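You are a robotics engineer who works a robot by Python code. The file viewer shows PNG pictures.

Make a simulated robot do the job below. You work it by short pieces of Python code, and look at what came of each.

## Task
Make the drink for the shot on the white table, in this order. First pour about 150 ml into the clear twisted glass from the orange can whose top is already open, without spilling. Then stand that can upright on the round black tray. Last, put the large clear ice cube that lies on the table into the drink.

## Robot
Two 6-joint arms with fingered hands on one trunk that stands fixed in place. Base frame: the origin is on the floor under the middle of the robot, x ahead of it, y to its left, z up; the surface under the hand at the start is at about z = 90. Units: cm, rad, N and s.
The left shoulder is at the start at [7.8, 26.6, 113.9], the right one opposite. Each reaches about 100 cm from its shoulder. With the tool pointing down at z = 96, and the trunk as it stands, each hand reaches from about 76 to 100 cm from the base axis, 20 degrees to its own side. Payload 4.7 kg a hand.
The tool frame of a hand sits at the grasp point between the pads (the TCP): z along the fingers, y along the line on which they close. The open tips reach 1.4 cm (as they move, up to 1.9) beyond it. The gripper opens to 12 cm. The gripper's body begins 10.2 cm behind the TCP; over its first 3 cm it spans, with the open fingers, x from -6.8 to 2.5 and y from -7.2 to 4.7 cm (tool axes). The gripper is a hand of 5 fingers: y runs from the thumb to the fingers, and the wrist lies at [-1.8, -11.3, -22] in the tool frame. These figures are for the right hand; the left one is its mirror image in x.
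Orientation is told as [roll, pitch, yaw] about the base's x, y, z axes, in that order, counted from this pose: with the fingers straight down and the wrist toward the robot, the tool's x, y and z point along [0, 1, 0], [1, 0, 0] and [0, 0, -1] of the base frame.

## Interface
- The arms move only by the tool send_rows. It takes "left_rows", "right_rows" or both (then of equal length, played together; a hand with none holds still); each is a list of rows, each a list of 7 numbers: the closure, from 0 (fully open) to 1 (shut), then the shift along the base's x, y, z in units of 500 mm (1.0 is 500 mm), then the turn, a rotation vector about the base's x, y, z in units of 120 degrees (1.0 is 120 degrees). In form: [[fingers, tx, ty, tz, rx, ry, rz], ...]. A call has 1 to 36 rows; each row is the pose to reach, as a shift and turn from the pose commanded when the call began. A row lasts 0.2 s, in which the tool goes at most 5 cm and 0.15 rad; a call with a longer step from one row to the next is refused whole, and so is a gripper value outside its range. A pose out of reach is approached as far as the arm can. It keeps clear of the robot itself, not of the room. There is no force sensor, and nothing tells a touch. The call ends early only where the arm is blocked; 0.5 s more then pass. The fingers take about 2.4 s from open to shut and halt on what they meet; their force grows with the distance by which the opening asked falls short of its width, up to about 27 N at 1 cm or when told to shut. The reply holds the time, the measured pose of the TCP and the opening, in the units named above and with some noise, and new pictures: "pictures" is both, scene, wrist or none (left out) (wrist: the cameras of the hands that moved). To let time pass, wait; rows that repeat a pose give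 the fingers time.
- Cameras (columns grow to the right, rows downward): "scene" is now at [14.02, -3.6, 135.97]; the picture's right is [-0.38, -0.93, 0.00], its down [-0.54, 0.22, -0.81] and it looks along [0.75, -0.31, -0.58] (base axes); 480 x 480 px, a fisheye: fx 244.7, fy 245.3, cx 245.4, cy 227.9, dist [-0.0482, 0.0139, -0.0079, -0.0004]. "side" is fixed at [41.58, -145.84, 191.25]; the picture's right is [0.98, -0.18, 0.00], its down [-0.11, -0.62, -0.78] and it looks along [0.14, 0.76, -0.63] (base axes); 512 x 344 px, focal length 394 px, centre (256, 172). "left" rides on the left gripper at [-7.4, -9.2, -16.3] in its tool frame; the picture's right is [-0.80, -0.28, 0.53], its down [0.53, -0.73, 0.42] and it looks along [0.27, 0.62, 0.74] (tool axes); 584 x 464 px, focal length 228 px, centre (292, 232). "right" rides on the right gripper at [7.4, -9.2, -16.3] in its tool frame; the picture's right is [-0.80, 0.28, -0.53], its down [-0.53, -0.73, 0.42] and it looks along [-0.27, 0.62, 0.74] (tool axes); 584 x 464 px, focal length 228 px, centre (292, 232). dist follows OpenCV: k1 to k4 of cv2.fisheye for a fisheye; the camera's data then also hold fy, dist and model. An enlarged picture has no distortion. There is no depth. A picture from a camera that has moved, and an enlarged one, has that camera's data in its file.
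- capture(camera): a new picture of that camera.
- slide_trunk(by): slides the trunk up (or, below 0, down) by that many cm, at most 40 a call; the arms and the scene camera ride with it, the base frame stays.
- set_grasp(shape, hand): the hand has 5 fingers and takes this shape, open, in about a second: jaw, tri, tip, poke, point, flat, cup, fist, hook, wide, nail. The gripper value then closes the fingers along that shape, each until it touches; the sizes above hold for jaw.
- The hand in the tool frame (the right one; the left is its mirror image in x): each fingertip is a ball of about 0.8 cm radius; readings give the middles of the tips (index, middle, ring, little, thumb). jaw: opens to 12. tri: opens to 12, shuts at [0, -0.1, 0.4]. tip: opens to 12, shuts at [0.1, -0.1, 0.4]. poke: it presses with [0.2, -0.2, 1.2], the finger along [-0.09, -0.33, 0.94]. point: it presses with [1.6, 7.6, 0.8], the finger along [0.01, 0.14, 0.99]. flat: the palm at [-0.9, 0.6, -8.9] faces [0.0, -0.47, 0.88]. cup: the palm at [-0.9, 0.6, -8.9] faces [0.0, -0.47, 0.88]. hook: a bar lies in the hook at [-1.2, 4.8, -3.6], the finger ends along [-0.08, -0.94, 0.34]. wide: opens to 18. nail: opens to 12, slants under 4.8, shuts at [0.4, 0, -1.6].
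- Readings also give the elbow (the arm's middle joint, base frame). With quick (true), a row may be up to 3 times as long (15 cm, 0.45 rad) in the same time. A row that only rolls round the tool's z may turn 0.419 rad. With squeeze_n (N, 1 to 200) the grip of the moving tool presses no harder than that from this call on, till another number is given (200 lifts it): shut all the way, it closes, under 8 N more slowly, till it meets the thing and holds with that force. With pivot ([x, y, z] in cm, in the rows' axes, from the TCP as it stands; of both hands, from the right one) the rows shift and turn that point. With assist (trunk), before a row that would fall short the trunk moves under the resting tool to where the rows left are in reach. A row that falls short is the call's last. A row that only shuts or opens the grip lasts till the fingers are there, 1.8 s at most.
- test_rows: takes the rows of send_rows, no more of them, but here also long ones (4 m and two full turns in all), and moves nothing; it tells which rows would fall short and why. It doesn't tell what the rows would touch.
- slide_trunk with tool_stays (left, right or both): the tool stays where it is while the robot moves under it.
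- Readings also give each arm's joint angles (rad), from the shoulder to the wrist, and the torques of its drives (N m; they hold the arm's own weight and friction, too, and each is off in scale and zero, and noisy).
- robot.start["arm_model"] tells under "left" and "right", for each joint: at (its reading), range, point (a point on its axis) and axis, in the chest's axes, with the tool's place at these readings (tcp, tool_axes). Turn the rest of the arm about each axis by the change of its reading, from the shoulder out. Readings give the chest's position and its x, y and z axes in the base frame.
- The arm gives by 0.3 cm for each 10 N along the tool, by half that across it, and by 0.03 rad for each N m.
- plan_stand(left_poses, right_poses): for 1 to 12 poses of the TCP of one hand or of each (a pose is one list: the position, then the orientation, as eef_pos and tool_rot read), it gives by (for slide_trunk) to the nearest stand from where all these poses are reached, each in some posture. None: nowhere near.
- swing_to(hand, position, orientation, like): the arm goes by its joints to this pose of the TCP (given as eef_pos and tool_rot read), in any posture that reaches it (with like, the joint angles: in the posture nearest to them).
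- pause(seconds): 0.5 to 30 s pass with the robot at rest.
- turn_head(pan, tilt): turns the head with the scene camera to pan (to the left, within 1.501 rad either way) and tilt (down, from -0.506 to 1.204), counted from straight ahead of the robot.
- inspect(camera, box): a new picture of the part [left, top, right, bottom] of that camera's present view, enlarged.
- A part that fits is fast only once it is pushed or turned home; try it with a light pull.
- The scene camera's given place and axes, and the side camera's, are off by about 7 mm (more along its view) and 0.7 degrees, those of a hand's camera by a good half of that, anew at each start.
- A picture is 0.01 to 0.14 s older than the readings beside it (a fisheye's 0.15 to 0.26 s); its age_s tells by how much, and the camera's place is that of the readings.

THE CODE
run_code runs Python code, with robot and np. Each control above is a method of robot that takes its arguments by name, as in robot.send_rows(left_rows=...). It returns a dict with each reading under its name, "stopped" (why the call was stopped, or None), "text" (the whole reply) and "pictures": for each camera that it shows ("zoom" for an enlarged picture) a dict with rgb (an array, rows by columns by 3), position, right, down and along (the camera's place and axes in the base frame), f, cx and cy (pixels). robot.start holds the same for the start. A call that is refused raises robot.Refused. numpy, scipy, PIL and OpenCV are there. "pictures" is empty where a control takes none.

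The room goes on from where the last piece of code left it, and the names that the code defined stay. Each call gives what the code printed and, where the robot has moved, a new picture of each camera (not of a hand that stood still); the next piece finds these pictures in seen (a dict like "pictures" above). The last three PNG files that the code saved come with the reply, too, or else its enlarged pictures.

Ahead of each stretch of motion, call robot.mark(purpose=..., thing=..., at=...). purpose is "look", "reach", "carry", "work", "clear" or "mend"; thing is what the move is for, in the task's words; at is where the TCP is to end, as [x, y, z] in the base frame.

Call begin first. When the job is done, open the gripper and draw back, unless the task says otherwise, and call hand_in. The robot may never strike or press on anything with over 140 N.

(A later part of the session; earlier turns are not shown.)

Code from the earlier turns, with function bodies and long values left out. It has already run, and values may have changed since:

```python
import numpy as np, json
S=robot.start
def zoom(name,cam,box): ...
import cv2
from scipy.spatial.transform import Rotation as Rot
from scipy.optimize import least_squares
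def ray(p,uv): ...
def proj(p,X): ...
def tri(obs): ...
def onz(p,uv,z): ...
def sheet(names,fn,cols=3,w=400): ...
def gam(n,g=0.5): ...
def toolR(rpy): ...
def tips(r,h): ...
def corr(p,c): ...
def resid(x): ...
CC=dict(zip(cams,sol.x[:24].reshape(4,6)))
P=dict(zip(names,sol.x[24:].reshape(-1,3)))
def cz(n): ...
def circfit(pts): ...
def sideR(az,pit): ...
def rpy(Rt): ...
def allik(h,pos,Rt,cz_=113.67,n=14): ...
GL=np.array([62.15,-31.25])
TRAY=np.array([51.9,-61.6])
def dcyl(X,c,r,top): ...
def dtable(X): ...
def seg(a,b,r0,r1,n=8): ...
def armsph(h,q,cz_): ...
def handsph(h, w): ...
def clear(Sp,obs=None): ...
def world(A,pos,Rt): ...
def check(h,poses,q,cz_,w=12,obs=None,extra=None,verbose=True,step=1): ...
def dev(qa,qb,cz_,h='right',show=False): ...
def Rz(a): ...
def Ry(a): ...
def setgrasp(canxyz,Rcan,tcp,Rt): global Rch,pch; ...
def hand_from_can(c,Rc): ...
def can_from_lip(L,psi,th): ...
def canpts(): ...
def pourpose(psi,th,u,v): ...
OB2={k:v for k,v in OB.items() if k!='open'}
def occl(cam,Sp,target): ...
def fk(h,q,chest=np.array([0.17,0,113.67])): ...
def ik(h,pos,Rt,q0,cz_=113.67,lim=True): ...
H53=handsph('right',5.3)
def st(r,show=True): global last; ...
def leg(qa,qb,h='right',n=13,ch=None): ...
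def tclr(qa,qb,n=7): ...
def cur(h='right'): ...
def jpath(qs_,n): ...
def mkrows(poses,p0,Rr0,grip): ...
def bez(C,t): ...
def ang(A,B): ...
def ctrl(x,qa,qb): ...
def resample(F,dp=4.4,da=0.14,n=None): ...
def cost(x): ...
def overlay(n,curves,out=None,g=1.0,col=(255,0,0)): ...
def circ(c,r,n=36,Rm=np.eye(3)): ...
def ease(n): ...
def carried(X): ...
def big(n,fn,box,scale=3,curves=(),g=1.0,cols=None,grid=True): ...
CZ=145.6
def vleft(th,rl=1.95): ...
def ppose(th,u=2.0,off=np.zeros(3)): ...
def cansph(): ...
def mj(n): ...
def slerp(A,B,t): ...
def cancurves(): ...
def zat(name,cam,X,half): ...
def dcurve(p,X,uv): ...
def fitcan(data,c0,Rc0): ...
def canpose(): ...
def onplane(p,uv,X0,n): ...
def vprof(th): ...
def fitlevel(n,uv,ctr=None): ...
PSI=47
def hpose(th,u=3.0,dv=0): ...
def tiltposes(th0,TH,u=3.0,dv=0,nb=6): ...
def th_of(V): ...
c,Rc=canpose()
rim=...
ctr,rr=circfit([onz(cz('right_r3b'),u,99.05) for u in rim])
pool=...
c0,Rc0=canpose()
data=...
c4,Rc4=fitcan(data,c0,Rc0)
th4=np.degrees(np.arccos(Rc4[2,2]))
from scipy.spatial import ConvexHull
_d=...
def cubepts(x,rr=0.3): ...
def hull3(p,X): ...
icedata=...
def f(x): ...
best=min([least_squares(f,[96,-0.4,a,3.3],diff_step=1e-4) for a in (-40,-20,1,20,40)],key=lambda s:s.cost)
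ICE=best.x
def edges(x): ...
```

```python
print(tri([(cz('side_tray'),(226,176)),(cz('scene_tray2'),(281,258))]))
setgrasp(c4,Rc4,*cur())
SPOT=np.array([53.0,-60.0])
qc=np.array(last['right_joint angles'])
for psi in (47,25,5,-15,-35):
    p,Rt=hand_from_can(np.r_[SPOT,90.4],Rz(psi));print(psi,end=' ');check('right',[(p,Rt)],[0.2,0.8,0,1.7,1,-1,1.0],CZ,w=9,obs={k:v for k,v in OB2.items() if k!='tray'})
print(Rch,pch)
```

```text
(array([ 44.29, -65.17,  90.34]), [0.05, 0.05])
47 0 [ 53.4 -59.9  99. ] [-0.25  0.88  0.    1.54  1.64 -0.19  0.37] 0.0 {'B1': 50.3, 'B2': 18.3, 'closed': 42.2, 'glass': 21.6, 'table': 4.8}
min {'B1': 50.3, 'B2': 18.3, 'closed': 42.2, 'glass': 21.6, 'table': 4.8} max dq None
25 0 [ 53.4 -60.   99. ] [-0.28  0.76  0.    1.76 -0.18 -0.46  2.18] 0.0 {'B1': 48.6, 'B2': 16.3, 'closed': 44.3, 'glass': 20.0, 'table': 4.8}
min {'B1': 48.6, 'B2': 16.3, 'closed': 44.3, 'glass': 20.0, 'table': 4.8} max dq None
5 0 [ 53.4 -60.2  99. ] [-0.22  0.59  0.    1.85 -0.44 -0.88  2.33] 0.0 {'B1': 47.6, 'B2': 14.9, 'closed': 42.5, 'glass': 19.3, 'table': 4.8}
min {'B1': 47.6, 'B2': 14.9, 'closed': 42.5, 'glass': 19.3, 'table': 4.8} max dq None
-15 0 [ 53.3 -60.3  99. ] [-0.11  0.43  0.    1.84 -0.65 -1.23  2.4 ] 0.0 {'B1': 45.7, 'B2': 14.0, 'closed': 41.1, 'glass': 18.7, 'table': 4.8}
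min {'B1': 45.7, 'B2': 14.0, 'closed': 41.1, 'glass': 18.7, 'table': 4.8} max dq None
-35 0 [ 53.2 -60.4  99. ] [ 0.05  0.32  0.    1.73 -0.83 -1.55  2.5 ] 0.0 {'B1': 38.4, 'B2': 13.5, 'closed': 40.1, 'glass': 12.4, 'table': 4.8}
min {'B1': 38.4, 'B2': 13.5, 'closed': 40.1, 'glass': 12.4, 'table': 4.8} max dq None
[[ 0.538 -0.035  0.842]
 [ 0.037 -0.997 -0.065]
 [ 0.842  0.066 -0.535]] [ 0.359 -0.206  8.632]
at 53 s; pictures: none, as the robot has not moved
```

```python
PT=12;N=34
p0,Rr0=cur();ps,Rs=hpose(th4,dv=-0.2);dp=p0-ps;dR=cv2.Rodrigues(Rr0@Rs.T)[0]
def ss_(t): t=np.clip(t,0,1);return t*t*(3-2*t)
pend,Rend=hand_from_can(np.r_[SPOT,92.2],Rz(PT))
poses=[]
for i in range(1,N+1):
    t=i/N;th=th4*(1-ss_(t/0.72));m=ss_((t-0.2)/0.8)
    pa,Ra=hpose(max(th,48),dv=-0.2);pa=pa+dp+[0,0,1.0*ss_(t/0.25)]
    Rt=cv2.Rodrigues(dR*(1-ss_(t/0.5)))[0]@Rz(PSI+(PT-PSI)*m)@Ry(th)@Rch
    p=pa*(1-m)+pend*m;p[2]+=3.0*np.sin(np.pi*m)**1.0*(m>0)
    poses.append((p,Rt))
qs=check('right',poses,qc,CZ,w=5.0,obs={k:v for k,v in OB2.items() if k!='tray'},extra=cansph(),step=3)
a=np.linspace(0,2*np.pi,180);RIM=np.c_[TRAY[0]+17*np.cos(a),TRAY[1]+17*np.sin(a),92.2+0*a]
def rimclr(Sp): return round(float((np.linalg.norm(Sp[:,None,:3]-RIM[None],axis=2)-Sp[:,3:4]-0.5).min()),1)
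print('tray rim',min(rimclr(np.vstack([world(H53,*ps_),world(cansph(),*ps_),armsph('right',q,CZ)])) for ps_,q in zip(poses,qs)))
rows=mkrows(poses,p0,Rr0,1.0);print(np.abs(np.diff(np.array(rows),axis=0)).max(0))
t=robot.test_rows(right_rows=rows);print(t['text'][:200])
```

```text
0 [ 57.2 -36.3 103.2] [ 0.37 -0.    0.    1.84 -0.81 -1.85  0.29] 0.0 {'B1': 20.7, 'B2': 3.3, 'closed': 30.9, 'glass': 1.9, 'table': 10.1}
3 [ 57.2 -36.3 103.3] [ 0.35  0.03  0.    1.9  -0.72 -1.85  0.34] 0.0 {'B1': 22.3, 'B2': 3.4, 'closed': 31.0, 'glass': 2.2, 'table': 9.4}
6 [ 57.3 -36.2 103.3] [ 0.3   0.09  0.    2.   -0.52 -1.83  0.48] 0.0 {'B1': 25.2, 'B2': 3.7, 'closed': 31.3, 'glass': 2.4, 'table': 8.0}
9 [ 57.4 -36.9 103.5] [ 0.22  0.21  0.    2.09 -0.26 -1.76  0.72] 0.0 {'B1': 26.9, 'B2': 3.6, 'closed': 31.8, 'glass': 2.8, 'table': 6.5}
12 [ 57.2 -39.  104.2] [ 0.11  0.37  0.    2.16 -0.02 -1.58  1.04] 0.0 {'B1': 29.2, 'B2': 3.7, 'closed': 33.1, 'glass': 4.3, 'table': 6.0}
15 [ 56.6 -42.2 104.9] [-0.03  0.53  0.    2.17  0.1  -1.29  1.36] 0.0 {'B1': 33.1, 'B2': 4.6, 'closed': 34.1, 'glass': 6.7, 'table': 6.0}
18 [ 55.9 -46.1 105.2] [-0.15  0.62  0.    2.13  0.05 -1.    1.66] 0.0 {'B1': 37.3, 'B2': 7.2, 'closed': 35.8, 'glass': 9.5, 'table': 6.3}
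21 [ 55.2 -50.1 104.7] [-0.23  0.65  0.    2.06 -0.08 -0.81  1.93] 0.0 {'B1': 40.5, 'B2': 9.6, 'closed': 38.0, 'glass': 12.5, 'table': 6.0}
24 [ 54.5 -53.9 103.6] [-0.25  0.67  0.    1.99 -0.2  -0.77  2.1 ] 0.0 {'B1': 43.7, 'B2': 12.0, 'closed': 40.2, 'glass': 15.6, 'table': 5.0}
27 [ 53.9 -57.1 102.3] [-0.26  0.68  0.    1.94 -0.26 -0.77  2.2 ] 0.0 {'B1': 46.6, 'B2': 14.0, 'closed': 41.8, 'glass': 18.4, 'table': 3.7}
30 [ 53.5 -59.3 101.2] [-0.26  0.68  0.    1.9  -0.31 -0.78  2.27] 0.0 {'B1': 48.5, 'B2': 15.7, 'closed': 43.0, 'glass': 20.4, 'table': 2.6}
33 [ 53.4 -60.1 100.8] [-0.26  0.69  0.    1.88 -0.32 -0.78  2.29] 0.0 {'B1': 49.3, 'B2': 16.3, 'closed': 43.4, 'glass': 21.2, 'table': 2.2}
min {'B1': 20.7, 'B2': 3.3, 'closed': 30.9, 'glass': 1.9, 'table': 2.2} max dq [0.047 0.058 0.    0.034 0.09  0.102 0.11 ]
tray rim 3.5
[0.    0.005 0.027 0.009 0.029 0.035 0.012]
every row is in reach
right fingertips at the last pose, as now bent (base frame): [[54.5, -62.5, 101.4], [53.5, -63.1, 99.8], [52.1, -63.2, 98.3], [50.4, -65.9, 97.7], [53.0, -57.1, 100.5]]
at 53 s; pictures: scene, side
```

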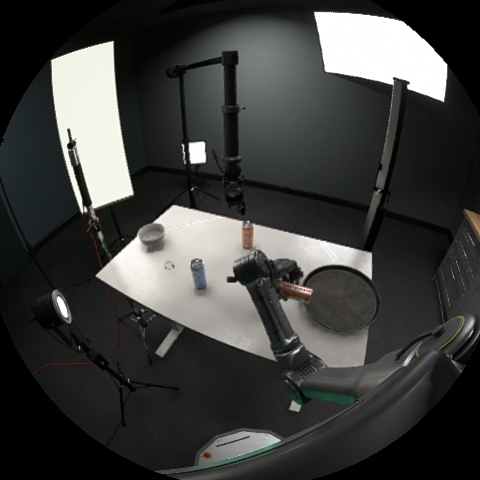

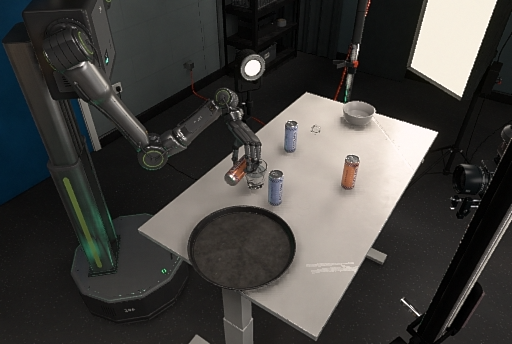

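```python
robot.mark(purpose='carry',thing='orange can to the round black tray',at=[float(pend[0]),float(pend[1]),float(pend[2]-1.85)])
r=st(robot.send_rows(right_rows=rows));print(pend,rpy(Rend))
c,Rc=canpose()
zoom('right_c5','right',[222,215,298,285]);zat('scene_c5','scene',c+Rc[:,2]*6.5,26);zat('side_c5','side',c+Rc[:,2]*6.5,28)
cv=[circ(c+Rc[:,2]*13.2,2.57,48,Rc),circ(c+Rc[:,2]*0.6,2.65,48,Rc)]
big('right_c5','a.png',(60,20,584,464),2,cv,g=0.7);big('scene_c5','b.png',(100,60,400,420),3,cv,g=0.6);big('side_c5','c.png',(150,20,380,344),3,cv,g=0.6)
```

```text
{'stopped': None, 'time_s': 60.9, 'right_eef_pos': [53.35, -60.27, 100.86], 'right_tool_rot': [1.003, -0.064, -1.392], 'right_width': 4.08, 'right_fingertips': [[0.73, 2.63, 0.46], [-1.29, 3.0, 0.52], [-3.33, 2.68, 0.02], [-4.99, 4.85, -1.4], [-0.04, -3.17, 0.3]], 'right_joint angles': [-0.264, 0.695, 0.0, 1.887, -0.316, -0.78, 2.297], 'right_joint torques': [5.05, 20.02, -0.02, 7.33, -1.11, 1.02, -0.15], 'right_elbow': [-0.95, -53.75, 113.26], "right joints allow a turn about the tool's z of": [1.222, -0.698], 'chest position': [0.17, -0.14, 145.54]}
[ 53.394 -60.127 100.832] [ 1.005 -0.066 -1.396]
right_c5 (464, 584, 3) 1508.4 504.1 112.7
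scene_c5 (480, 480, 3) 1691.9 -507.6 -190.6
side_c5 (344, 512, 3) 2404.4 335.2 -151.0
at 61 s; pictures: scene, right, side, a.png, b.png, c.png
```

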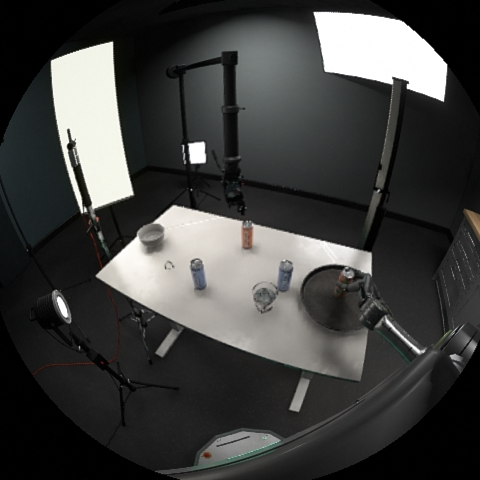

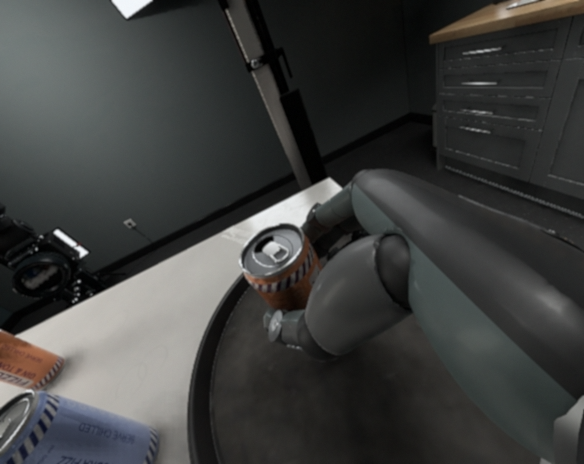

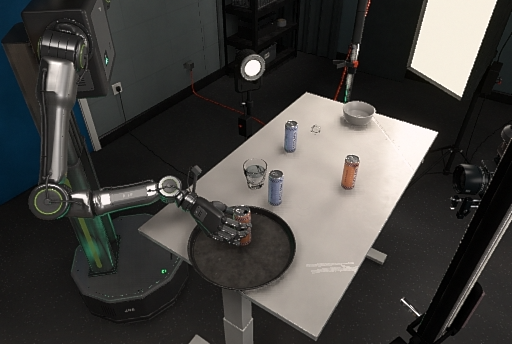

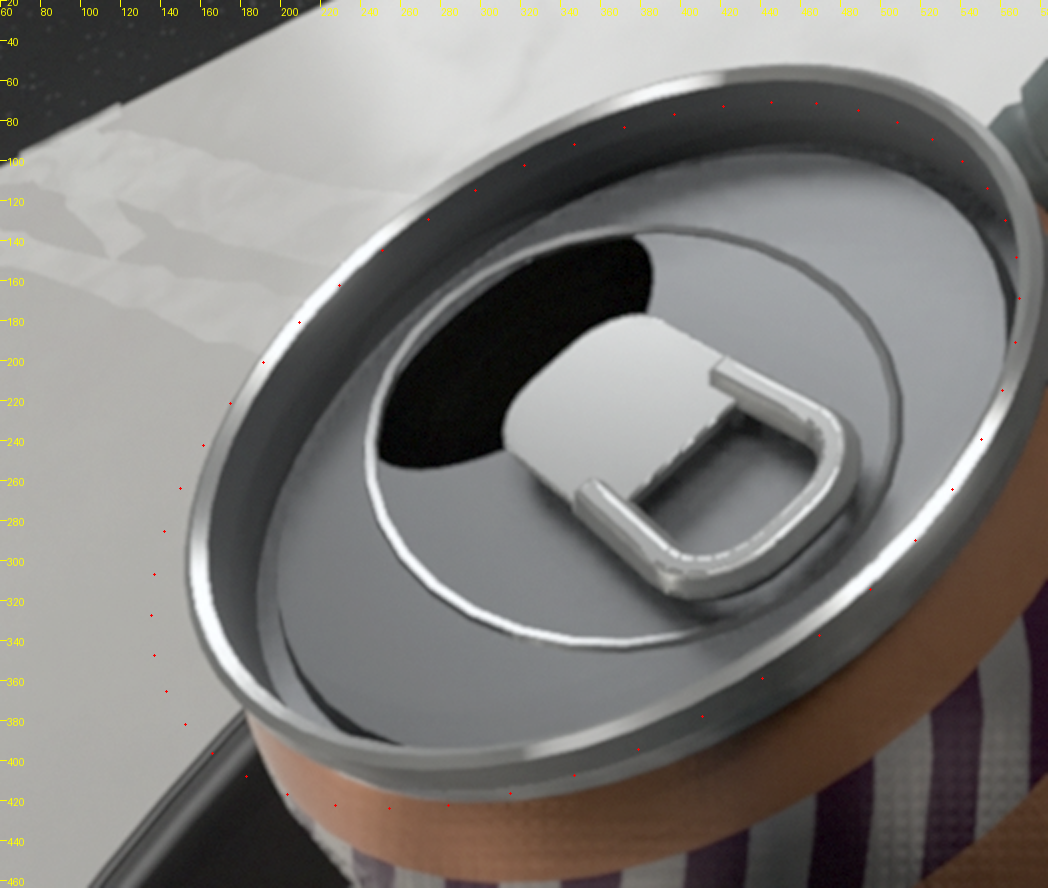

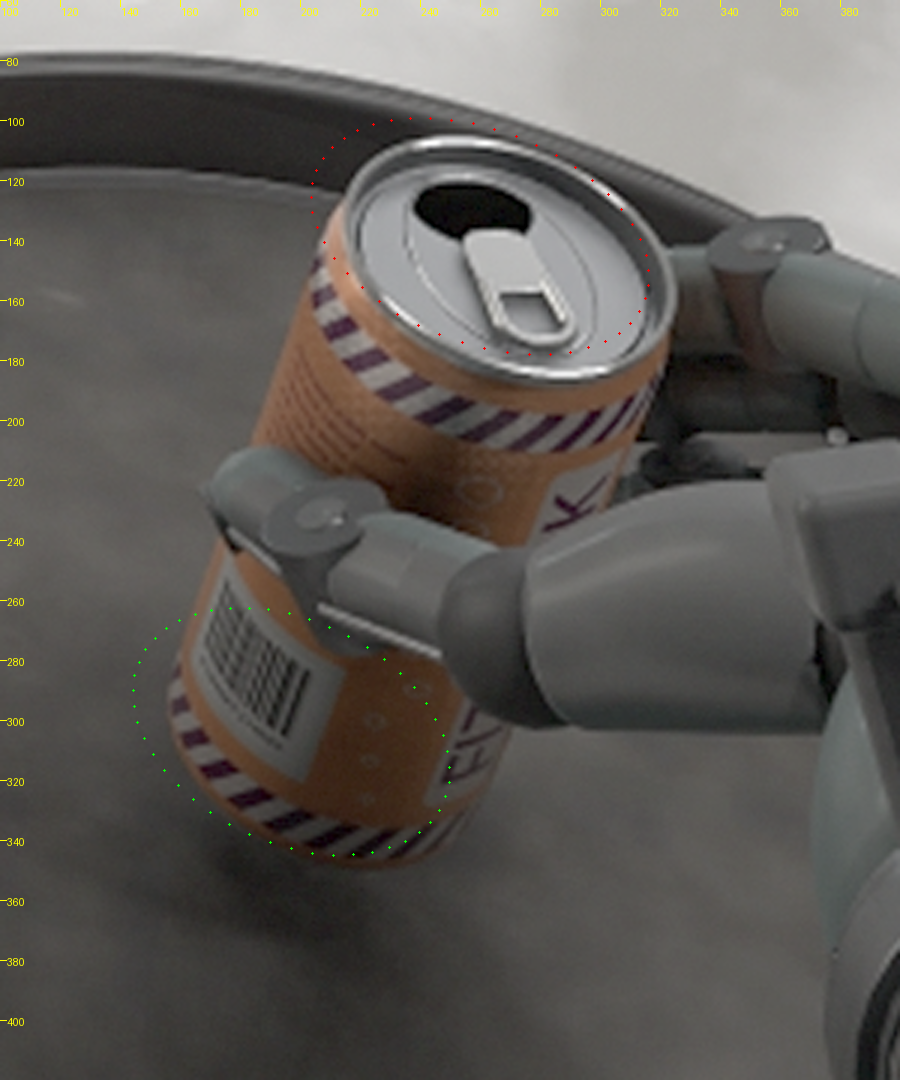

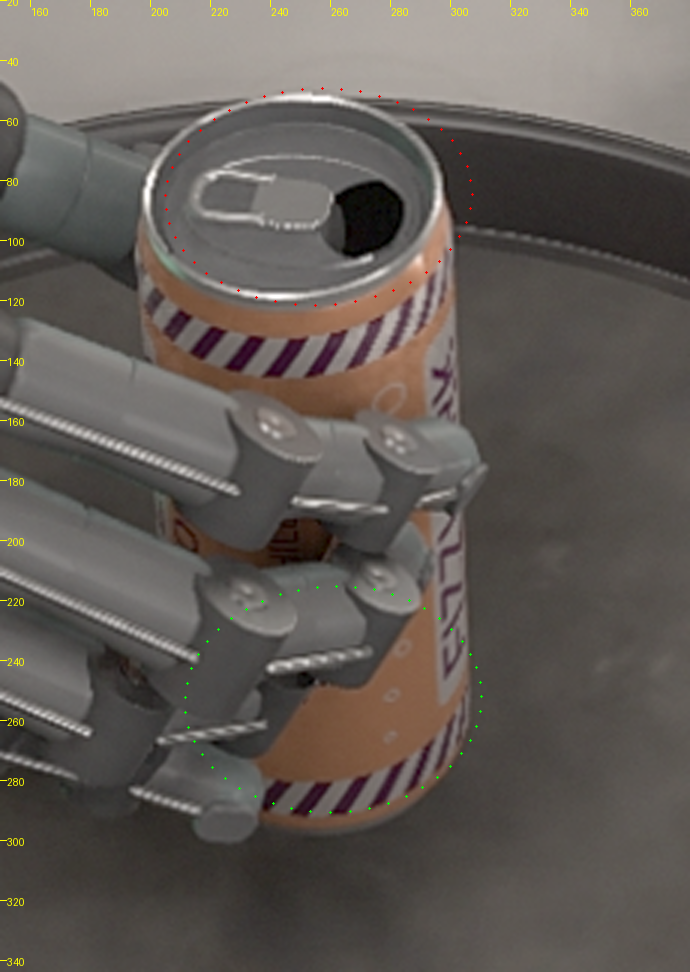

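```python
c0,Rc0=canpose()
data=[('right_c5',13.2,2.57,[(152,305),(165,245),(200,185),(270,120),(340,81),(410,56),(462,51),(518,64),(562,105),(175,365)],0.08),
('right_c5',13.3,2.48,[(260,396),(355,382),(455,325),(543,228),(574,150)],0.1),
('scene_c5',13.2,2.57,[(213,135),(252,104),(300,119),(325,157),(285,187),(235,169)],0.1),
('side_c5',13.2,2.57,[(197,88),(250,51),(298,85),(248,122)],0.1),
('scene_c5',0.6,2.65,[(155,295),(172,328),(222,349),(255,331)],0.1),
('side_c5',0.6,2.65,[(307,252),(288,285),(258,295)],0.1)]
c5,Rc5=fitcan(data,c0,Rc0);print(c5,Rc5[:,2],np.degrees(np.arccos(Rc5[2,2])))
setgrasp(c5,Rc5,*cur())
psi=np.degrees(np.arctan2(Rc5[1,0],Rc5[0,0]))
pd,Rd=hand_from_can(np.r_[c5[:2]+Rc5[:2,2]*8,90.34-0.12],Rz(psi));p0,Rr0=cur();print(pd-p0,np.degrees(ang(Rd,Rr0)))
```

```text
fit [-0.297 -0.352  0.167] [-1.243  0.065] res 3.0
[ 52.639 -60.481  92.395] [-0.001  0.02   1.   ] 1.1202859346890095
[ 0.001 -0.009 -2.174] 1.120287060347605
at 61 s; pictures: none, as the robot has not moved
```

```python
print('bowl',tri([(corr(S['pictures']['side'],CC['side']),(359.5,109)),(corr(S['pictures']['left'],CC['left']),(358,55)),(corr(S['pictures']['scene'],CC['scene']),(136.5,174))]))
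BW=tri([(corr(S['pictures']['side'],CC['side']),(359.5,109)),(corr(S['pictures']['left'],CC['left']),(358,55)),(corr(S['pictures']['scene'],CC['scene']),(136.5,174))])[0]
OB3=dict(OB2);OB3['bowl']=(BW[:2],8.0,BW[2]+0.3);OB3['placed']=(c5[:2],2.7,103.7)
def pinchR(h,al,be,ga):
    y=Rz(al)[:,0];z=np.array([0,0,-1.]);Rm=np.stack([np.cross(y,z),y,z],1)
    sg=-1 if h=='right' else 1
    return Rm@Rot.from_euler('y',sg*be,degrees=True).as_matrix()@Rot.from_euler('x',-ga,degrees=True).as_matrix()
def pinchsph(h,w,nf=2):
    A=handsph(h,w);Bo=handsph(h,12);A[13*nf:52]=Bo[13*nf:52];return A
IC=np.array([ICE[0],ICE[1],91.9])
for h,als in (('left',(-55.5,-45,34.5,24)),('right',(34.5,24,-55.5,-45))):
  HS=pinchsph(h,5)
  for al in als:
    for ga in (0,12,22):
        s=''
        for be in (-45,-30,0,20,35,50,65):
            Rt=pinchR(h,al,be,ga);pos=IC-Rt[:,2]*0.3;best=None;sg=1 if h=='right' else -1
            wr=pos+Rt@[-1.8*sg,-11.3,-22]
            if np.linalg.norm(wr[:2]-[8,-26.6*sg])>76.5: continue
            for dz in (-4,0,4,8,12,16,20):
                q,e=ik(h,pos,Rt,[1.2,-0.1,0,0.5,0,-0.7,0],113.67+dz,lim=False)
                if e>0.05 or q[3]<0.25: continue
                c=clear(armsph(h,q,113.67+dz),OB3);ch=clear(world(HS,pos,Rt),OB3);tb=ch.pop('table')
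                c={k:min(c[k],ch.get(k,99)) for k in c};m=min(c.values())
                if best is None or m>best[0]: best=(m,min(c,key=c.get),dz,tb,round(q[3],2))
            if best: s+=f' b{be}:{tuple(map(lambda v:v if isinstance(v,str) else float(v),best))}'
        print(h,al,'g',ga,s)
```

```text
bowl (array([118.58,   5.32,  96.71]), [0.06, 0.07, 0.07])
left -55.5 g 0  b35:(5.0, 'B1', -4.0, -0.1, 0.44) b50:(3.4, 'B1', -4.0, -0.2, 0.76) b65:(1.7, 'B1', -4.0, -0.3, 0.88)
left -55.5 g 12  b35:(7.9, 'B1', -4.0, -0.2, 0.74) b50:(5.8, 'B1', -4.0, 0.1, 0.93) b65:(4.3, 'B1', 0.0, -1.3, 0.98)
left -55.5 g 22  b20:(9.7, 'bowl', -4.0, -0.8, 0.55) b35:(8.7, 'B1', -4.0, -0.6, 0.83) b50:(7.0, 'B1', 0.0, -0.3, 0.94) b65:(4.5, 'table', 4.0, -2.3, 0.95)
left -45 g 0  b50:(1.1, 'B1', -4.0, -0.2, 0.59) b65:(-0.9, 'B1', -4.0, -0.3, 0.68)
left -45 g 12  b20:(6.4, 'B1', -4.0, -0.3, 0.48) b35:(5.2, 'B1', -4.0, -0.2, 0.75) b50:(4.1, 'B1', -4.0, 0.1, 0.88) b65:(2.4, 'B1', 8.0, -1.3, 0.72)
left -45 g 22  b20:(8.8, 'B1', -4.0, -0.8, 0.73) b35:(7.8, 'B1', -4.0, -0.6, 0.9) b50:(5.8, 'B1', 0.0, -0.3, 0.96) b65:(4.3, 'B1', 8.0, -2.3, 0.83)
left 34.5 g 0  b-45:(7.7, 'table', -4.0, -1.2, 0.9) b-30:(7.2, 'B1', -4.0, -0.5, 0.6)
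left 34.5 g 12  b-45:(4.3, 'B1', -4.0, -0.2, 0.96) b-30:(3.4, 'B1', -4.0, -0.2, 0.74)
left 34.5 g 22  b-45:(1.0, 'B1', -4.0, -0.4, 0.95) b-30:(0.4, 'B1', -4.0, -0.7, 0.77)
left 24 g 0  b-45:(7.7, 'table', -4.0, -1.2, 0.83) b-30:(7.9, 'B1', -4.0, -0.5, 0.58)
left 24 g 12  b-45:(6.3, 'B1', -4.0, -0.2, 0.98) b-30:(4.2, 'B1', -4.0, -0.2, 0.82)
left 24 g 22  b-45:(3.2, 'B1', -4.0, -0.4, 1.02) b-30:(1.0, 'B1', -4.0, -0.7, 0.9)
right 34.5 g 0 
right 34.5 g 12  b20:(2.5, 'B1', -4.0, -0.3, 0.57) b35:(4.1, 'B1', -4.0, -0.2, 0.71) b50:(6.5, 'B1', 8.0, 0.1, 0.57) b65:(5.3, 'table', 8.0, -1.3, 0.49)
right 34.5 g 22  b0:(-1.4, 'B1', -4.0, -0.9, 0.62) b20:(-1.0, 'B1', -4.0, -0.8, 0.82) b35:(1.0, 'B1', 0.0, -0.6, 0.88) b50:(3.7, 'B1', 8.0, -0.3, 0.78) b65:(4.5, 'table', 12.0, -2.3, 0.6)
right 24 g 0 
right 24 g 12  b20:(4.2, 'B1', -4.0, -0.3, 0.52) b35:(6.7, 'B1', -4.0, -0.2, 0.56) b50:(7.5, 'bowl', 0.0, 0.1, 0.46) b65:(5.2, 'table', -4.0, -1.3, 0.43)
right 24 g 22  b-30:(-1.6, 'B1', -4.0, -0.7, 0.51) b0:(-1.4, 'B1', -4.0, -0.9, 0.76) b20:(1.2, 'B1', -4.0, -0.8, 0.83) b35:(4.0, 'B1', 4.0, -0.6, 0.76) b50:(6.8, 'B1', 8.0, -0.3, 0.62) b65:(4.5, 'table', 8.0, -2.3, 0.48)
right -55.5 g 0  b-45:(2.1, 'B1', 0.0, -1.2, 0.81)
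right -55.5 g 12  b-45:(3.6, 'B1', 0.0, -0.2, 0.69)
right -55.5 g 22  b-45:(4.2, 'B1', -4.0, -0.4, 0.52)
right -45 g 0  b-45:(-0.1, 'B1', 0.0, -1.2, 0.88) b-30:(2.9, 'B1', -4.0, -0.5, 0.56)
right -45 g 12  b-45:(2.2, 'B1', 4.0, -0.2, 0.8) b-30:(4.1, 'B1', -4.0, -0.2, 0.61)
right -45 g 22  b-45:(3.4, 'B1', 4.0, -0.4, 0.68) b-30:(4.9, 'B1', -4.0, -0.7, 0.54)
at 61 s; pictures: none, as the robot has not moved
```

```python
p0,Rr0=cur()
tt=ease(6);poses=[(p0+(pd-p0)*t,slerp(Rr0,Rd,min(1,t*1.5))) for t in tt]
robot.mark(purpose='carry',thing='orange can to the round black tray',at=[float(v) for v in pd])
r=st(robot.send_rows(right_rows=mkrows(poses,p0,Rr0,1.0)));print(pd)
c,Rc=canpose();zoom('right_c6','right',[222,215,298,285]);zat('side_c6','side',c+Rc[:,2]*6.5,28)
cv=[circ(c+Rc[:,2]*13.2,2.57,48,Rc),circ(c+Rc[:,2]*0.6,2.65,48,Rc)]
sheet([overlay('right_c6',cv,g=0.7),overlay('side_c6',cv,g=0.6)],'a.png',2)
HS=pinchsph('right',5)
for al,be,ga in ((32,35,12),(32,42,12),(32,48,10),(28,42,12),(34.5,45,14)):
    Rt=pinchR('right',al,be,ga);pos=IC-Rt[:,2]*0.3
    for dz in (2,6,10):
        q,e=ik('right',pos,Rt,[1.2,-0.1,0,0.5,0,-0.7,0],113.67+dz)
        print(al,be,ga,dz,q.round(2),round(e,2),clear(armsph('right',q,113.67+dz),OB3),clear(world(HS,pos,Rt),OB3)['B1'],'cam',(pos+Rt@[7.4,-9.2,-16.3]).round(1))
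```

```text
{'stopped': None, 'time_s': 62.4, 'right_eef_pos': [53.32, -60.12, 98.97], 'right_tool_rot': [1.012, -0.052, -1.398], 'right_width': 4.0, 'right_fingertips': [[0.73, 2.63, 0.46], [-1.29, 3.0, 0.52], [-3.32, 2.56, 0.01], [-4.99, 4.85, -1.4], [0.11, -3.14, 0.37]], 'right_joint angles': [-0.26, 0.66, 0.0, 1.836, -0.351, -0.731, 2.316], 'right_joint torques': [3.07, 17.06, 0.33, 5.53, -0.6, 0.71, -0.44], 'right_elbow': [-0.67, -52.82, 112.56], "right joints allow a turn about the tool's z of": [1.396, -0.524], 'chest position': [0.22, -0.06, 145.6]}
[ 53.351 -60.279  98.686]
right_c6 (464, 584, 3) 1508.4 504.1 112.7
side_c6 (344, 512, 3) 2404.4 341.3 -175.4
32 35 12 2 [ 1.27 -0.09  0.    0.63 -0.19 -0.86 -0.33] 0.0 {'B1': 4.7, 'B2': 23.5, 'closed': 34.2, 'glass': 10.4, 'tray': 24.5, 'bowl': 23.5, 'placed': 35.8, 'table': 8.3} 8.2 cam [78.   5.2 99.4]
32 35 12 6 [ 1.25 -0.1   0.    0.56 -0.22 -0.77 -0.3 ] 0.0 {'B1': 4.7, 'B2': 24.1, 'closed': 34.2, 'glass': 12.0, 'tray': 26.0, 'bowl': 23.5, 'placed': 36.2, 'table': 10.4} 8.2 cam [78.   5.2 99.4]
32 35 12 10 [ 1.25 -0.11  0.    0.43 -0.27 -0.65 -0.24] 0.0 {'B1': 4.7, 'B2': 25.3, 'closed': 34.2, 'glass': 14.5, 'tray': 28.4, 'bowl': 23.5, 'placed': 37.2, 'table': 10.4} 8.2 cam [78.   5.2 99.4]
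32 42 12 2 [ 1.25 -0.12  0.    0.65 -0.33 -0.84 -0.33] 0.0 {'B1': 5.8, 'B2': 24.7, 'closed': 35.6, 'glass': 11.2, 'tray': 25.0, 'bowl': 23.9, 'placed': 36.9, 'table': 7.2} 8.9 cam [77.5  5.8 97.6]
32 42 12 6 [ 1.23 -0.13  0.    0.57 -0.38 -0.75 -0.28] 0.0 {'B1': 5.8, 'B2': 25.2, 'closed': 35.6, 'glass': 12.6, 'tray': 26.4, 'bowl': 23.9, 'placed': 37.2, 'table': 9.3} 8.9 cam [77.5  5.8 97.6]
32 42 12 10 [ 1.23 -0.14  0.    0.44 -0.46 -0.64 -0.18] 0.0 {'B1': 5.8, 'B2': 26.2, 'closed': 35.6, 'glass': 14.9, 'tray': 28.7, 'bowl': 23.9, 'placed': 38.0, 'table': 9.5} 8.9 cam [77.5  5.8 97.6]
32 48 10 2 [ 1.27 -0.15  0.    0.59 -0.49 -0.83 -0.28] 0.0 {'B1': 7.4, 'B2': 25.9, 'closed': 37.1, 'glass': 12.5, 'tray': 26.5, 'bowl': 23.9, 'placed': 38.3, 'table': 7.3} 9.1 cam [77.5  6.8 96.3]
32 48 10 6 [ 1.26 -0.16  0.    0.49 -0.55 -0.74 -0.2 ] 0.0 {'B1': 7.4, 'B2': 26.5, 'closed': 37.1, 'glass': 14.0, 'tray': 28.1, 'bowl': 23.9, 'placed': 38.7, 'table': 8.8} 9.1 cam [77.5  6.8 96.3]
32 48 10 10 [ 1.3  -0.17  0.    0.27 -0.68 -0.6  -0.01] 0.0 {'B1': 7.4, 'B2': 28.2, 'closed': 37.1, 'glass': 17.4, 'tray': 31.6, 'bowl': 23.9, 'placed': 40.3, 'table': 8.8} 9.1 cam [77.5  6.8 96.3]
28 42 12 2 [ 1.29 -0.14  0.    0.57 -0.42 -0.85 -0.21] 0.0 {'B1': 6.9, 'B2': 25.4, 'closed': 36.4, 'glass': 12.2, 'tray': 26.4, 'bowl': 23.6, 'placed': 37.9, 'table': 8.2} 9.2 cam [78.   7.1 97.6]
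28 42 12 6 [ 1.28 -0.15  0.    0.48 -0.48 -0.75 -0.13] 0.0 {'B1': 6.9, 'B2': 26.1, 'closed': 36.4, 'glass': 13.9, 'tray': 28.1, 'bowl': 23.6, 'placed': 38.4, 'table': 9.5} 9.2 cam [78.   7.1 97.6]
28 42 12 10 [ 1.34 -0.15  0.    0.23 -0.6  -0.59  0.05] 0.0 {'B1': 6.9, 'B2': 28.2, 'closed': 36.4, 'glass': 17.9, 'tray': 32.2, 'bowl': 23.6, 'placed': 40.3, 'table': 9.5} 9.2 cam [78.   7.1 97.6]
34.5 45 14 2 [ 1.19 -0.13  0.    0.75 -0.31 -0.81 -0.44] 0.0 {'B1': 5.0, 'B2': 24.6, 'closed': 35.3, 'glass': 10.8, 'tray': 23.7, 'bowl': 24.4, 'placed': 36.4, 'table': 5.0} 8.4 cam [76.9  4.7 96.5]
34.5 45 14 6 [ 1.16 -0.14  0.    0.68 -0.36 -0.72 -0.39] 0.0 {'B1': 5.0, 'B2': 25.0, 'closed': 35.3, 'glass': 11.8, 'tray': 24.8, 'bowl': 24.4, 'placed': 36.5, 'table': 7.3} 8.4 cam [76.9  4.7 96.5]
34.5 45 14 10 [ 1.15 -0.14  0.    0.57 -0.42 -0.62 -0.32] 0.0 {'B1': 5.0, 'B2': 25.5, 'closed': 35.3, 'glass': 13.4, 'tray': 26.6, 'bowl': 24.4, 'placed': 36.9, 'table': 8.8} 8.4 cam [76.9  4.7 96.5]
at 62 s; pictures: scene, right, side, a.png
```

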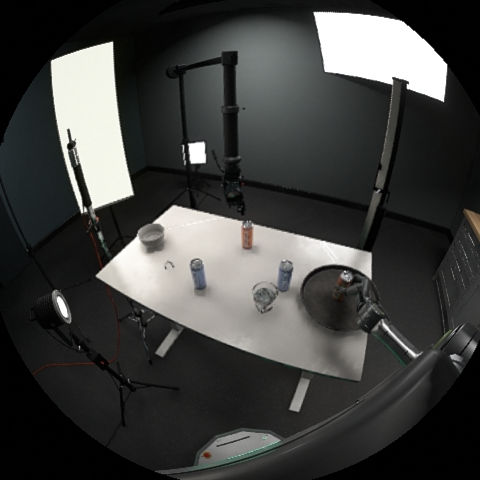

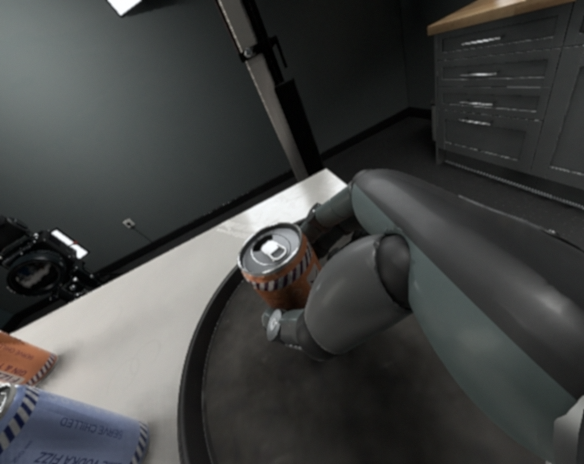

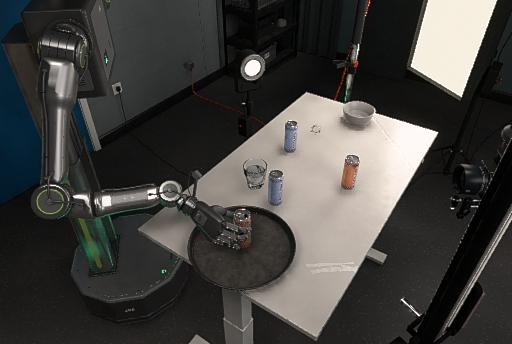

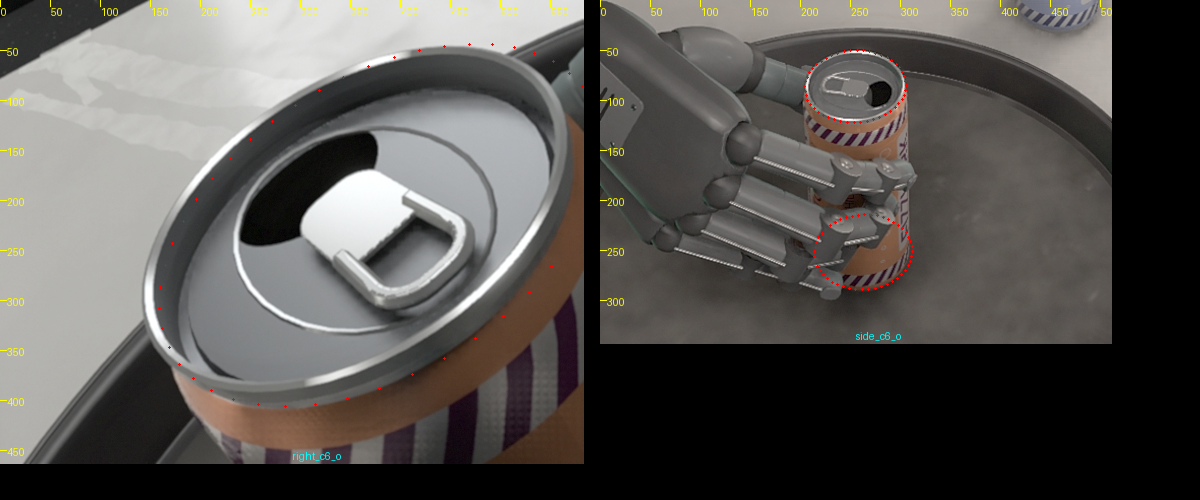

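```python
PLACED=canpose()[0][:2];OB3['placed']=(PLACED,2.7,103.7)
AL,BE,GA=33,40,12;Rp=pinchR('right',AL,BE,GA)
TZ=8;DROP=32-TZ
HOV=IC-Rp[:,2]*0.3+[0,0,DROP+1.5]-Rp[:,2]*4.5
p0,Rr0=cur();qc=np.array(last['right_joint angles']);f0=Rz(12)[:,0]
Cb=[p0,p0-f0*2+[0,0,17],p0+[6,10,26],HOV+[-12,-18,4],HOV]
tt=np.linspace(0,1,300);Bp=bez(Cb,tt);F=[(b,slerp(Rr0,Rp,ss_((t-0.2)/0.8))) for b,t in zip(Bp,tt)]
d=np.array([max(np.linalg.norm(F[i+1][0]-F[i][0])/4.6,ang(F[i+1][1],F[i][1])/0.14) for i in range(299)]);sd=np.r_[0,np.cumsum(d)];print(sd[-1])
w=np.r_[0.2,0.45,0.7,0.9,np.ones(24),0.9,0.7,0.45,0.2];idx=np.interp(np.cumsum(w)/w.sum()*sd[-1],sd,tt)
poses=[(bez(Cb,t)[0],slerp(Rr0,Rp,ss_((t-0.2)/0.8))) for t in idx]
qs=check('right',poses,qc,CZ,w=10.5,obs={k:v for k,v in OB3.items() if k!='tray'},step=2)
allp=[(p0+[0,0,0.15],Rr0)]*2+poses;gr=[0.4,0.12]+[0.12]*len(poses)
rows=mkrows(allp,p0,Rr0,gr);D=np.diff(np.array(rows),axis=0);print(np.linalg.norm(D[:,1:4],axis=1).max()*50,max(ang(allp[i+1][1],allp[i][1]) for i in range(len(allp)-1)))
t=robot.test_rows(right_rows=rows);print(t['text'][:300])
```

```text
21.85944173124831
0 [ 53.2 -60.1  99.7] [-0.26  0.67  0.    1.85 -0.34 -0.75  2.31] 0.0 {'B1': 47.5, 'B2': 15.2, 'closed': 43.2, 'glass': 19.0, 'bowl': 79.7, 'placed': 2.1, 'table': 5.5}
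2 [ 53.1 -59.9 103.7] [-0.27  0.74  0.    1.96 -0.27 -0.85  2.31] 0.0 {'B1': 47.4, 'B2': 15.2, 'closed': 43.3, 'glass': 19.2, 'bowl': 79.8, 'placed': 2.4, 'table': 9.5}
4 [ 54.  -57.9 110. ] [-0.23  0.82  0.    2.11 -0.17 -1.04  2.28] 0.0 {'B1': 45.6, 'B2': 14.5, 'closed': 42.3, 'glass': 19.4, 'bowl': 78.6, 'placed': 2.9, 'table': 15.8}
6 [ 56.6 -53.8 115. ] [-0.12  0.8   0.    2.22 -0.13 -1.2   2.09] 0.0 {'B1': 42.0, 'B2': 13.9, 'closed': 40.1, 'glass': 18.7, 'bowl': 75.2, 'placed': 7.8, 'table': 21.5}
8 [ 59.5 -49.4 117.9] [ 0.    0.72  0.    2.26 -0.12 -1.27  1.77] 0.0 {'B1': 38.3, 'B2': 13.5, 'closed': 37.9, 'glass': 17.9, 'bowl': 71.7, 'placed': 12.5, 'table': 17.3}
10 [ 62.1 -45.5 119.7] [ 0.11  0.62  0.    2.26 -0.11 -1.3   1.45] 0.0 {'B1': 35.1, 'B2': 13.6, 'closed': 34.7, 'glass': 17.4, 'bowl': 68.6, 'placed': 17.2, 'table': 14.0}
12 [ 64.8 -41.5 120.9] [ 0.2   0.53  0.    2.25 -0.11 -1.31  1.14] 0.0 {'B1': 32.1, 'B2': 14.0, 'closed': 32.0, 'glass': 17.4, 'bowl': 65.6, 'placed': 22.2, 'table': 12.5}
14 [ 67.4 -37.6 121.8] [ 0.3   0.42  0.    2.21 -0.1  -1.32  0.84] 0.0 {'B1': 29.2, 'B2': 14.9, 'closed': 29.9, 'glass': 17.8, 'bowl': 62.1, 'placed': 23.0, 'table': 12.1}
16 [ 70.2 -33.5 122.4] [ 0.39  0.32  0.    2.15 -0.1  -1.33  0.55] 0.0 {'B1': 26.2, 'B2': 16.2, 'closed': 28.3, 'glass': 18.3, 'bowl': 57.2, 'placed': 23.6, 'table': 12.4}
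18 [ 73.1 -29.1 122.9] [ 0.48  0.22  0.    2.07 -0.11 -1.33  0.28] 0.0 {'B1': 23.3, 'B2': 18.2, 'closed': 27.6, 'glass': 18.9, 'bowl': 52.2, 'placed': 24.1, 'table': 13.4}
20 [ 76.2 -24.5 123.1] [ 0.57  0.12  0.    1.97 -0.12 -1.32  0.03] 0.0 {'B1': 20.5, 'B2': 20.9, 'closed': 27.8, 'glass': 19.4, 'bowl': 47.1, 'placed': 26.0, 'table': 15.3}
22 [ 79.6 -19.4 123.2] [ 0.67  0.03  0.    1.82 -0.16 -1.3  -0.19] 0.0 {'B1': 18.0, 'B2': 24.6, 'closed': 29.2, 'glass': 19.5, 'bowl': 41.9, 'placed': 29.0, 'table': 17.7}
24 [ 83.4 -13.7 123. ] [ 0.78 -0.05  0.    1.62 -0.2  -1.25 -0.37] 0.0 {'B1': 16.4, 'B2': 27.8, 'closed': 30.3, 'glass': 20.0, 'bowl': 36.5, 'placed': 32.7, 'table': 20.7}
26 [ 87.3  -7.8 122.5] [ 0.9  -0.11  0.    1.37 -0.24 -1.17 -0.46] 0.0 {'B1': 16.2, 'B2': 29.6, 'closed': 32.0, 'glass': 22.2, 'bowl': 31.8, 'placed': 36.7, 'table': 24.6}
28 [ 91.   -2.3 121.7] [ 1.04 -0.15  0.    1.07 -0.28 -1.05 -0.46] 0.0 {'B1': 16.6, 'B2': 32.5, 'closed': 34.6, 'glass': 25.8, 'bowl': 28.1, 'placed': 40.9, 'table': 29.2}
30 [ 93.2   1.1 121.1] [ 1.15 -0.16  0.    0.84 -0.32 -0.94 -0.38] 0.0 {'B1': 17.5, 'B2': 35.3, 'closed': 36.6, 'glass': 29.3, 'bowl': 26.3, 'placed': 44.3, 'table': 28.7}
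31 [ 93.6   1.6 121. ] [ 1.18 -0.16  0.    0.79 -0.32 -0.91 -0.36] 0.0 {'B1': 17.8, 'B2': 35.9, 'closed': 37.0, 'glass': 30.0, 'bowl': 26.0, 'placed': 45.0, 'table': 28.6}
min {'B1': 16.2, 'B2': 13.5, 'closed': 27.6, 'glass': 17.3, 'bowl': 26.0, 'placed': 1.9, 'table': 5.5} max dq [0.071 0.052 0.    0.152 0.048 0.103 0.161]
3.528186938555048 0.10738632143188498
every row is in reach
right fingertips at the last pose, as now bent (base frame): [[95.5, 3.5, 120.3], [96.6, 2.4, 121.6], [96.9, 1.2, 123.3], [98.6, 2.1, 125.8], [91.5, -0.5, 119.9]]
at 62 s; pictures: scene, side
```

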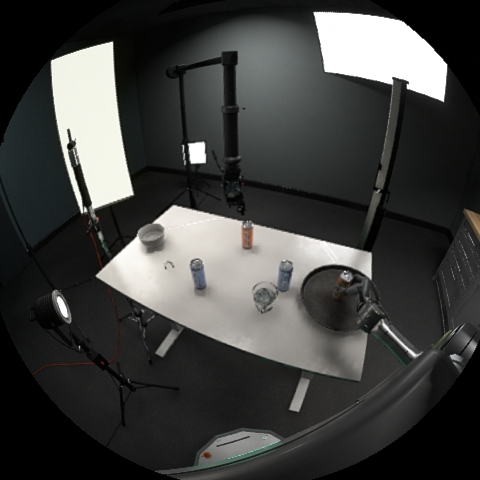

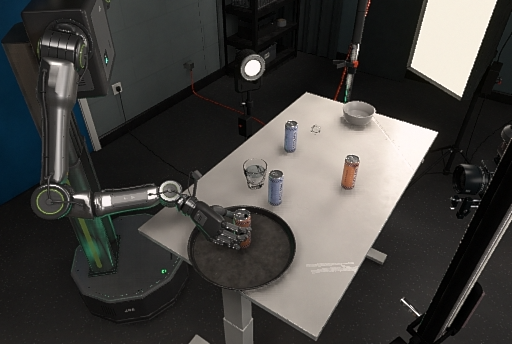

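```python
robot.mark(purpose='clear',thing='orange can on the tray',at=[float(v) for v in p0])
r=st(robot.send_rows(right_rows=[[0.12,0,0,0,0,0,0]]))
zat('side_c7','side',np.r_[PLACED,97],30);zat('scene_c7','scene',np.r_[PLACED,97],30)
cv=[circ(np.r_[PLACED,103.55],2.57,48),circ(np.r_[PLACED,90.95],2.65,48)]
sheet([overlay('side_c7',cv,g=0.6),overlay('scene_c7',cv,g=0.6)],'a.png',2)
```

```text
{'stopped': None, 'time_s': 64.6, 'right_eef_pos': [53.33, -60.16, 98.66], 'right_tool_rot': [1.01, -0.05, -1.397], 'right_width': 10.54, 'right_fingertips': [[0.7, 6.09, 0.45], [-1.32, 6.08, 0.49], [-3.32, 6.31, -0.09], [-5.1, 6.73, -2.13], [0.01, -6.21, 0.39]], 'right_joint angles': [-0.26, 0.656, 0.0, 1.834, -0.351, -0.731, 2.314], 'right_joint torques': [4.48, 19.88, 0.09, 7.08, -1.05, 0.95, -0.19], 'right_elbow': [-0.67, -52.65, 112.46], "right joints allow a turn about the tool's z of": [1.396, -0.524], 'chest position': [0.17, 0.02, 145.5]}
side_c7 (344, 512, 3) 2261.7 333.4 -154.8
scene_c7 (480, 480, 3) 1444.6 -407.6 -160.3
at 65 s; pictures: scene, right, side, a.png
```

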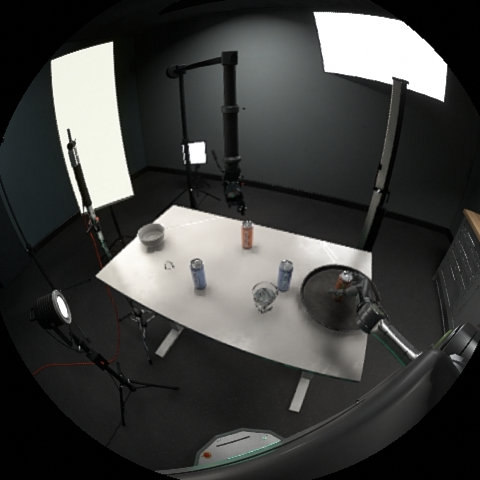

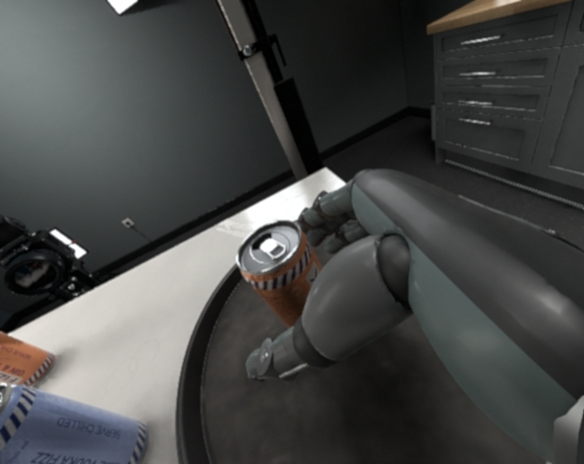

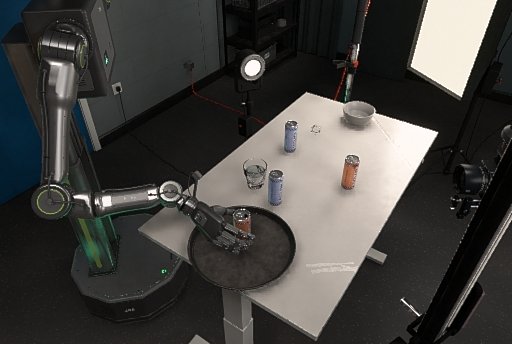

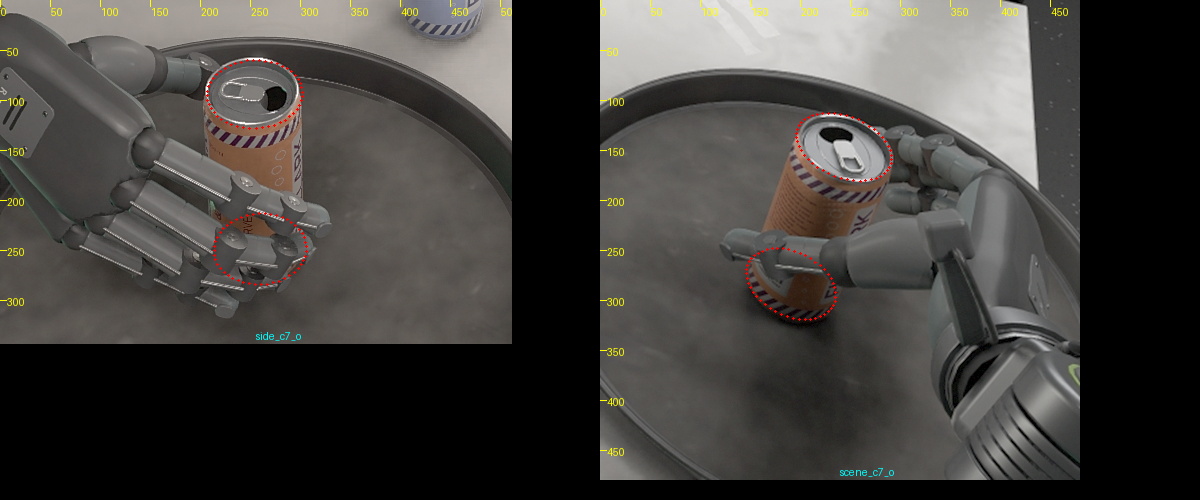

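```python
p0,Rr0=cur()
w=np.r_[0.15,0.35,0.6,0.85,np.ones(20),0.9,0.7,0.45,0.2];idx=np.interp(np.cumsum(w)/w.sum()*sd[-1],sd,tt)
poses=[(bez(Cb,t)[0],slerp(Rr0,Rp,ss_((t-0.2)/0.8))) for t in idx]
rows=mkrows(poses,p0,Rr0,np.maximum(0,0.12-0.02*np.arange(len(poses))))
robot.mark(purpose='reach',thing='large clear ice cube',at=[float(v) for v in IC])
r=st(robot.send_rows(right_rows=rows));print(HOV,rpy(Rp))
if r['stopped'] is None:
    r=st(robot.set_grasp(shape='tip',hand='right'))
zat('side_t','side',cur()[0]-Rp[:,2]*6,45);zat('scene_t','scene',cur()[0]-Rp[:,2]*6,50);zat('scene_gl','scene',np.r_[GL,95],24)
sheet([overlay('side_t',[tips(last,'right')],g=0.6),overlay('scene_t',[tips(last,'right')],g=0.6),overlay('scene_gl',[circ(np.r_[GL,99.1],4.63),circ(np.r_[GL,96.6],3.9)])],'a.png',2)
```

```text
{'stopped': None, 'time_s': 71.4, 'right_eef_pos': [93.75, 1.6, 121.07], 'right_tool_rot': [-0.711, -0.161, 0.709], 'right_width': 11.37, 'right_fingertips': [[0.7, 6.82, 0.45], [-1.28, 6.89, 0.34], [-3.32, 6.87, -0.03], [-5.1, 6.73, -2.13], [-0.01, -6.95, 0.2]], 'right_joint angles': [1.159, -0.164, 0.0, 0.838, -0.325, -0.942, -0.375], 'right_joint torques': [29.04, 4.24, 0.11, 9.35, -0.31, 2.05, 0.14], 'right_elbow': [45.21, -11.75, 129.32], "right joints allow a turn about the tool's z of": [0.873, -0.524], 'chest position': [0.48, 0.28, 145.49]}
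[ 93.607   1.629 120.997] [-0.709 -0.16   0.712]
{'stopped': None, 'time_s': 72.4, 'right_eef_pos': [93.74, 1.6, 121.08], 'right_tool_rot': [-0.711, -0.161, 0.709], 'right_width': 10.81, 'right_fingertips': [[-0.02, 6.8, 0.32], [-1.14, -0.31, -5.38], [-2.98, -0.93, -6.04], [-4.29, -1.15, -6.72], [-0.01, -6.95, 0.2]], 'right_joint angles': [1.159, -0.164, 0.0, 0.84, -0.326, -0.942, -0.375], 'right_joint torques': [29.76, 3.19, -0.01, 8.88, -0.41, 2.19, 0.07], 'right_elbow': [45.21, -11.75, 129.32], 'chest position': [0.48, 0.28, 145.49]}
side_t (344, 512, 3) 1507.3 61.1 619.0
scene_t (480, 480, 3) 869.9 677.6 324.6
scene_gl (480, 480, 3) 1790.6 85.3 -299.7
at 73 s; pictures: scene, right, side, a.png
```

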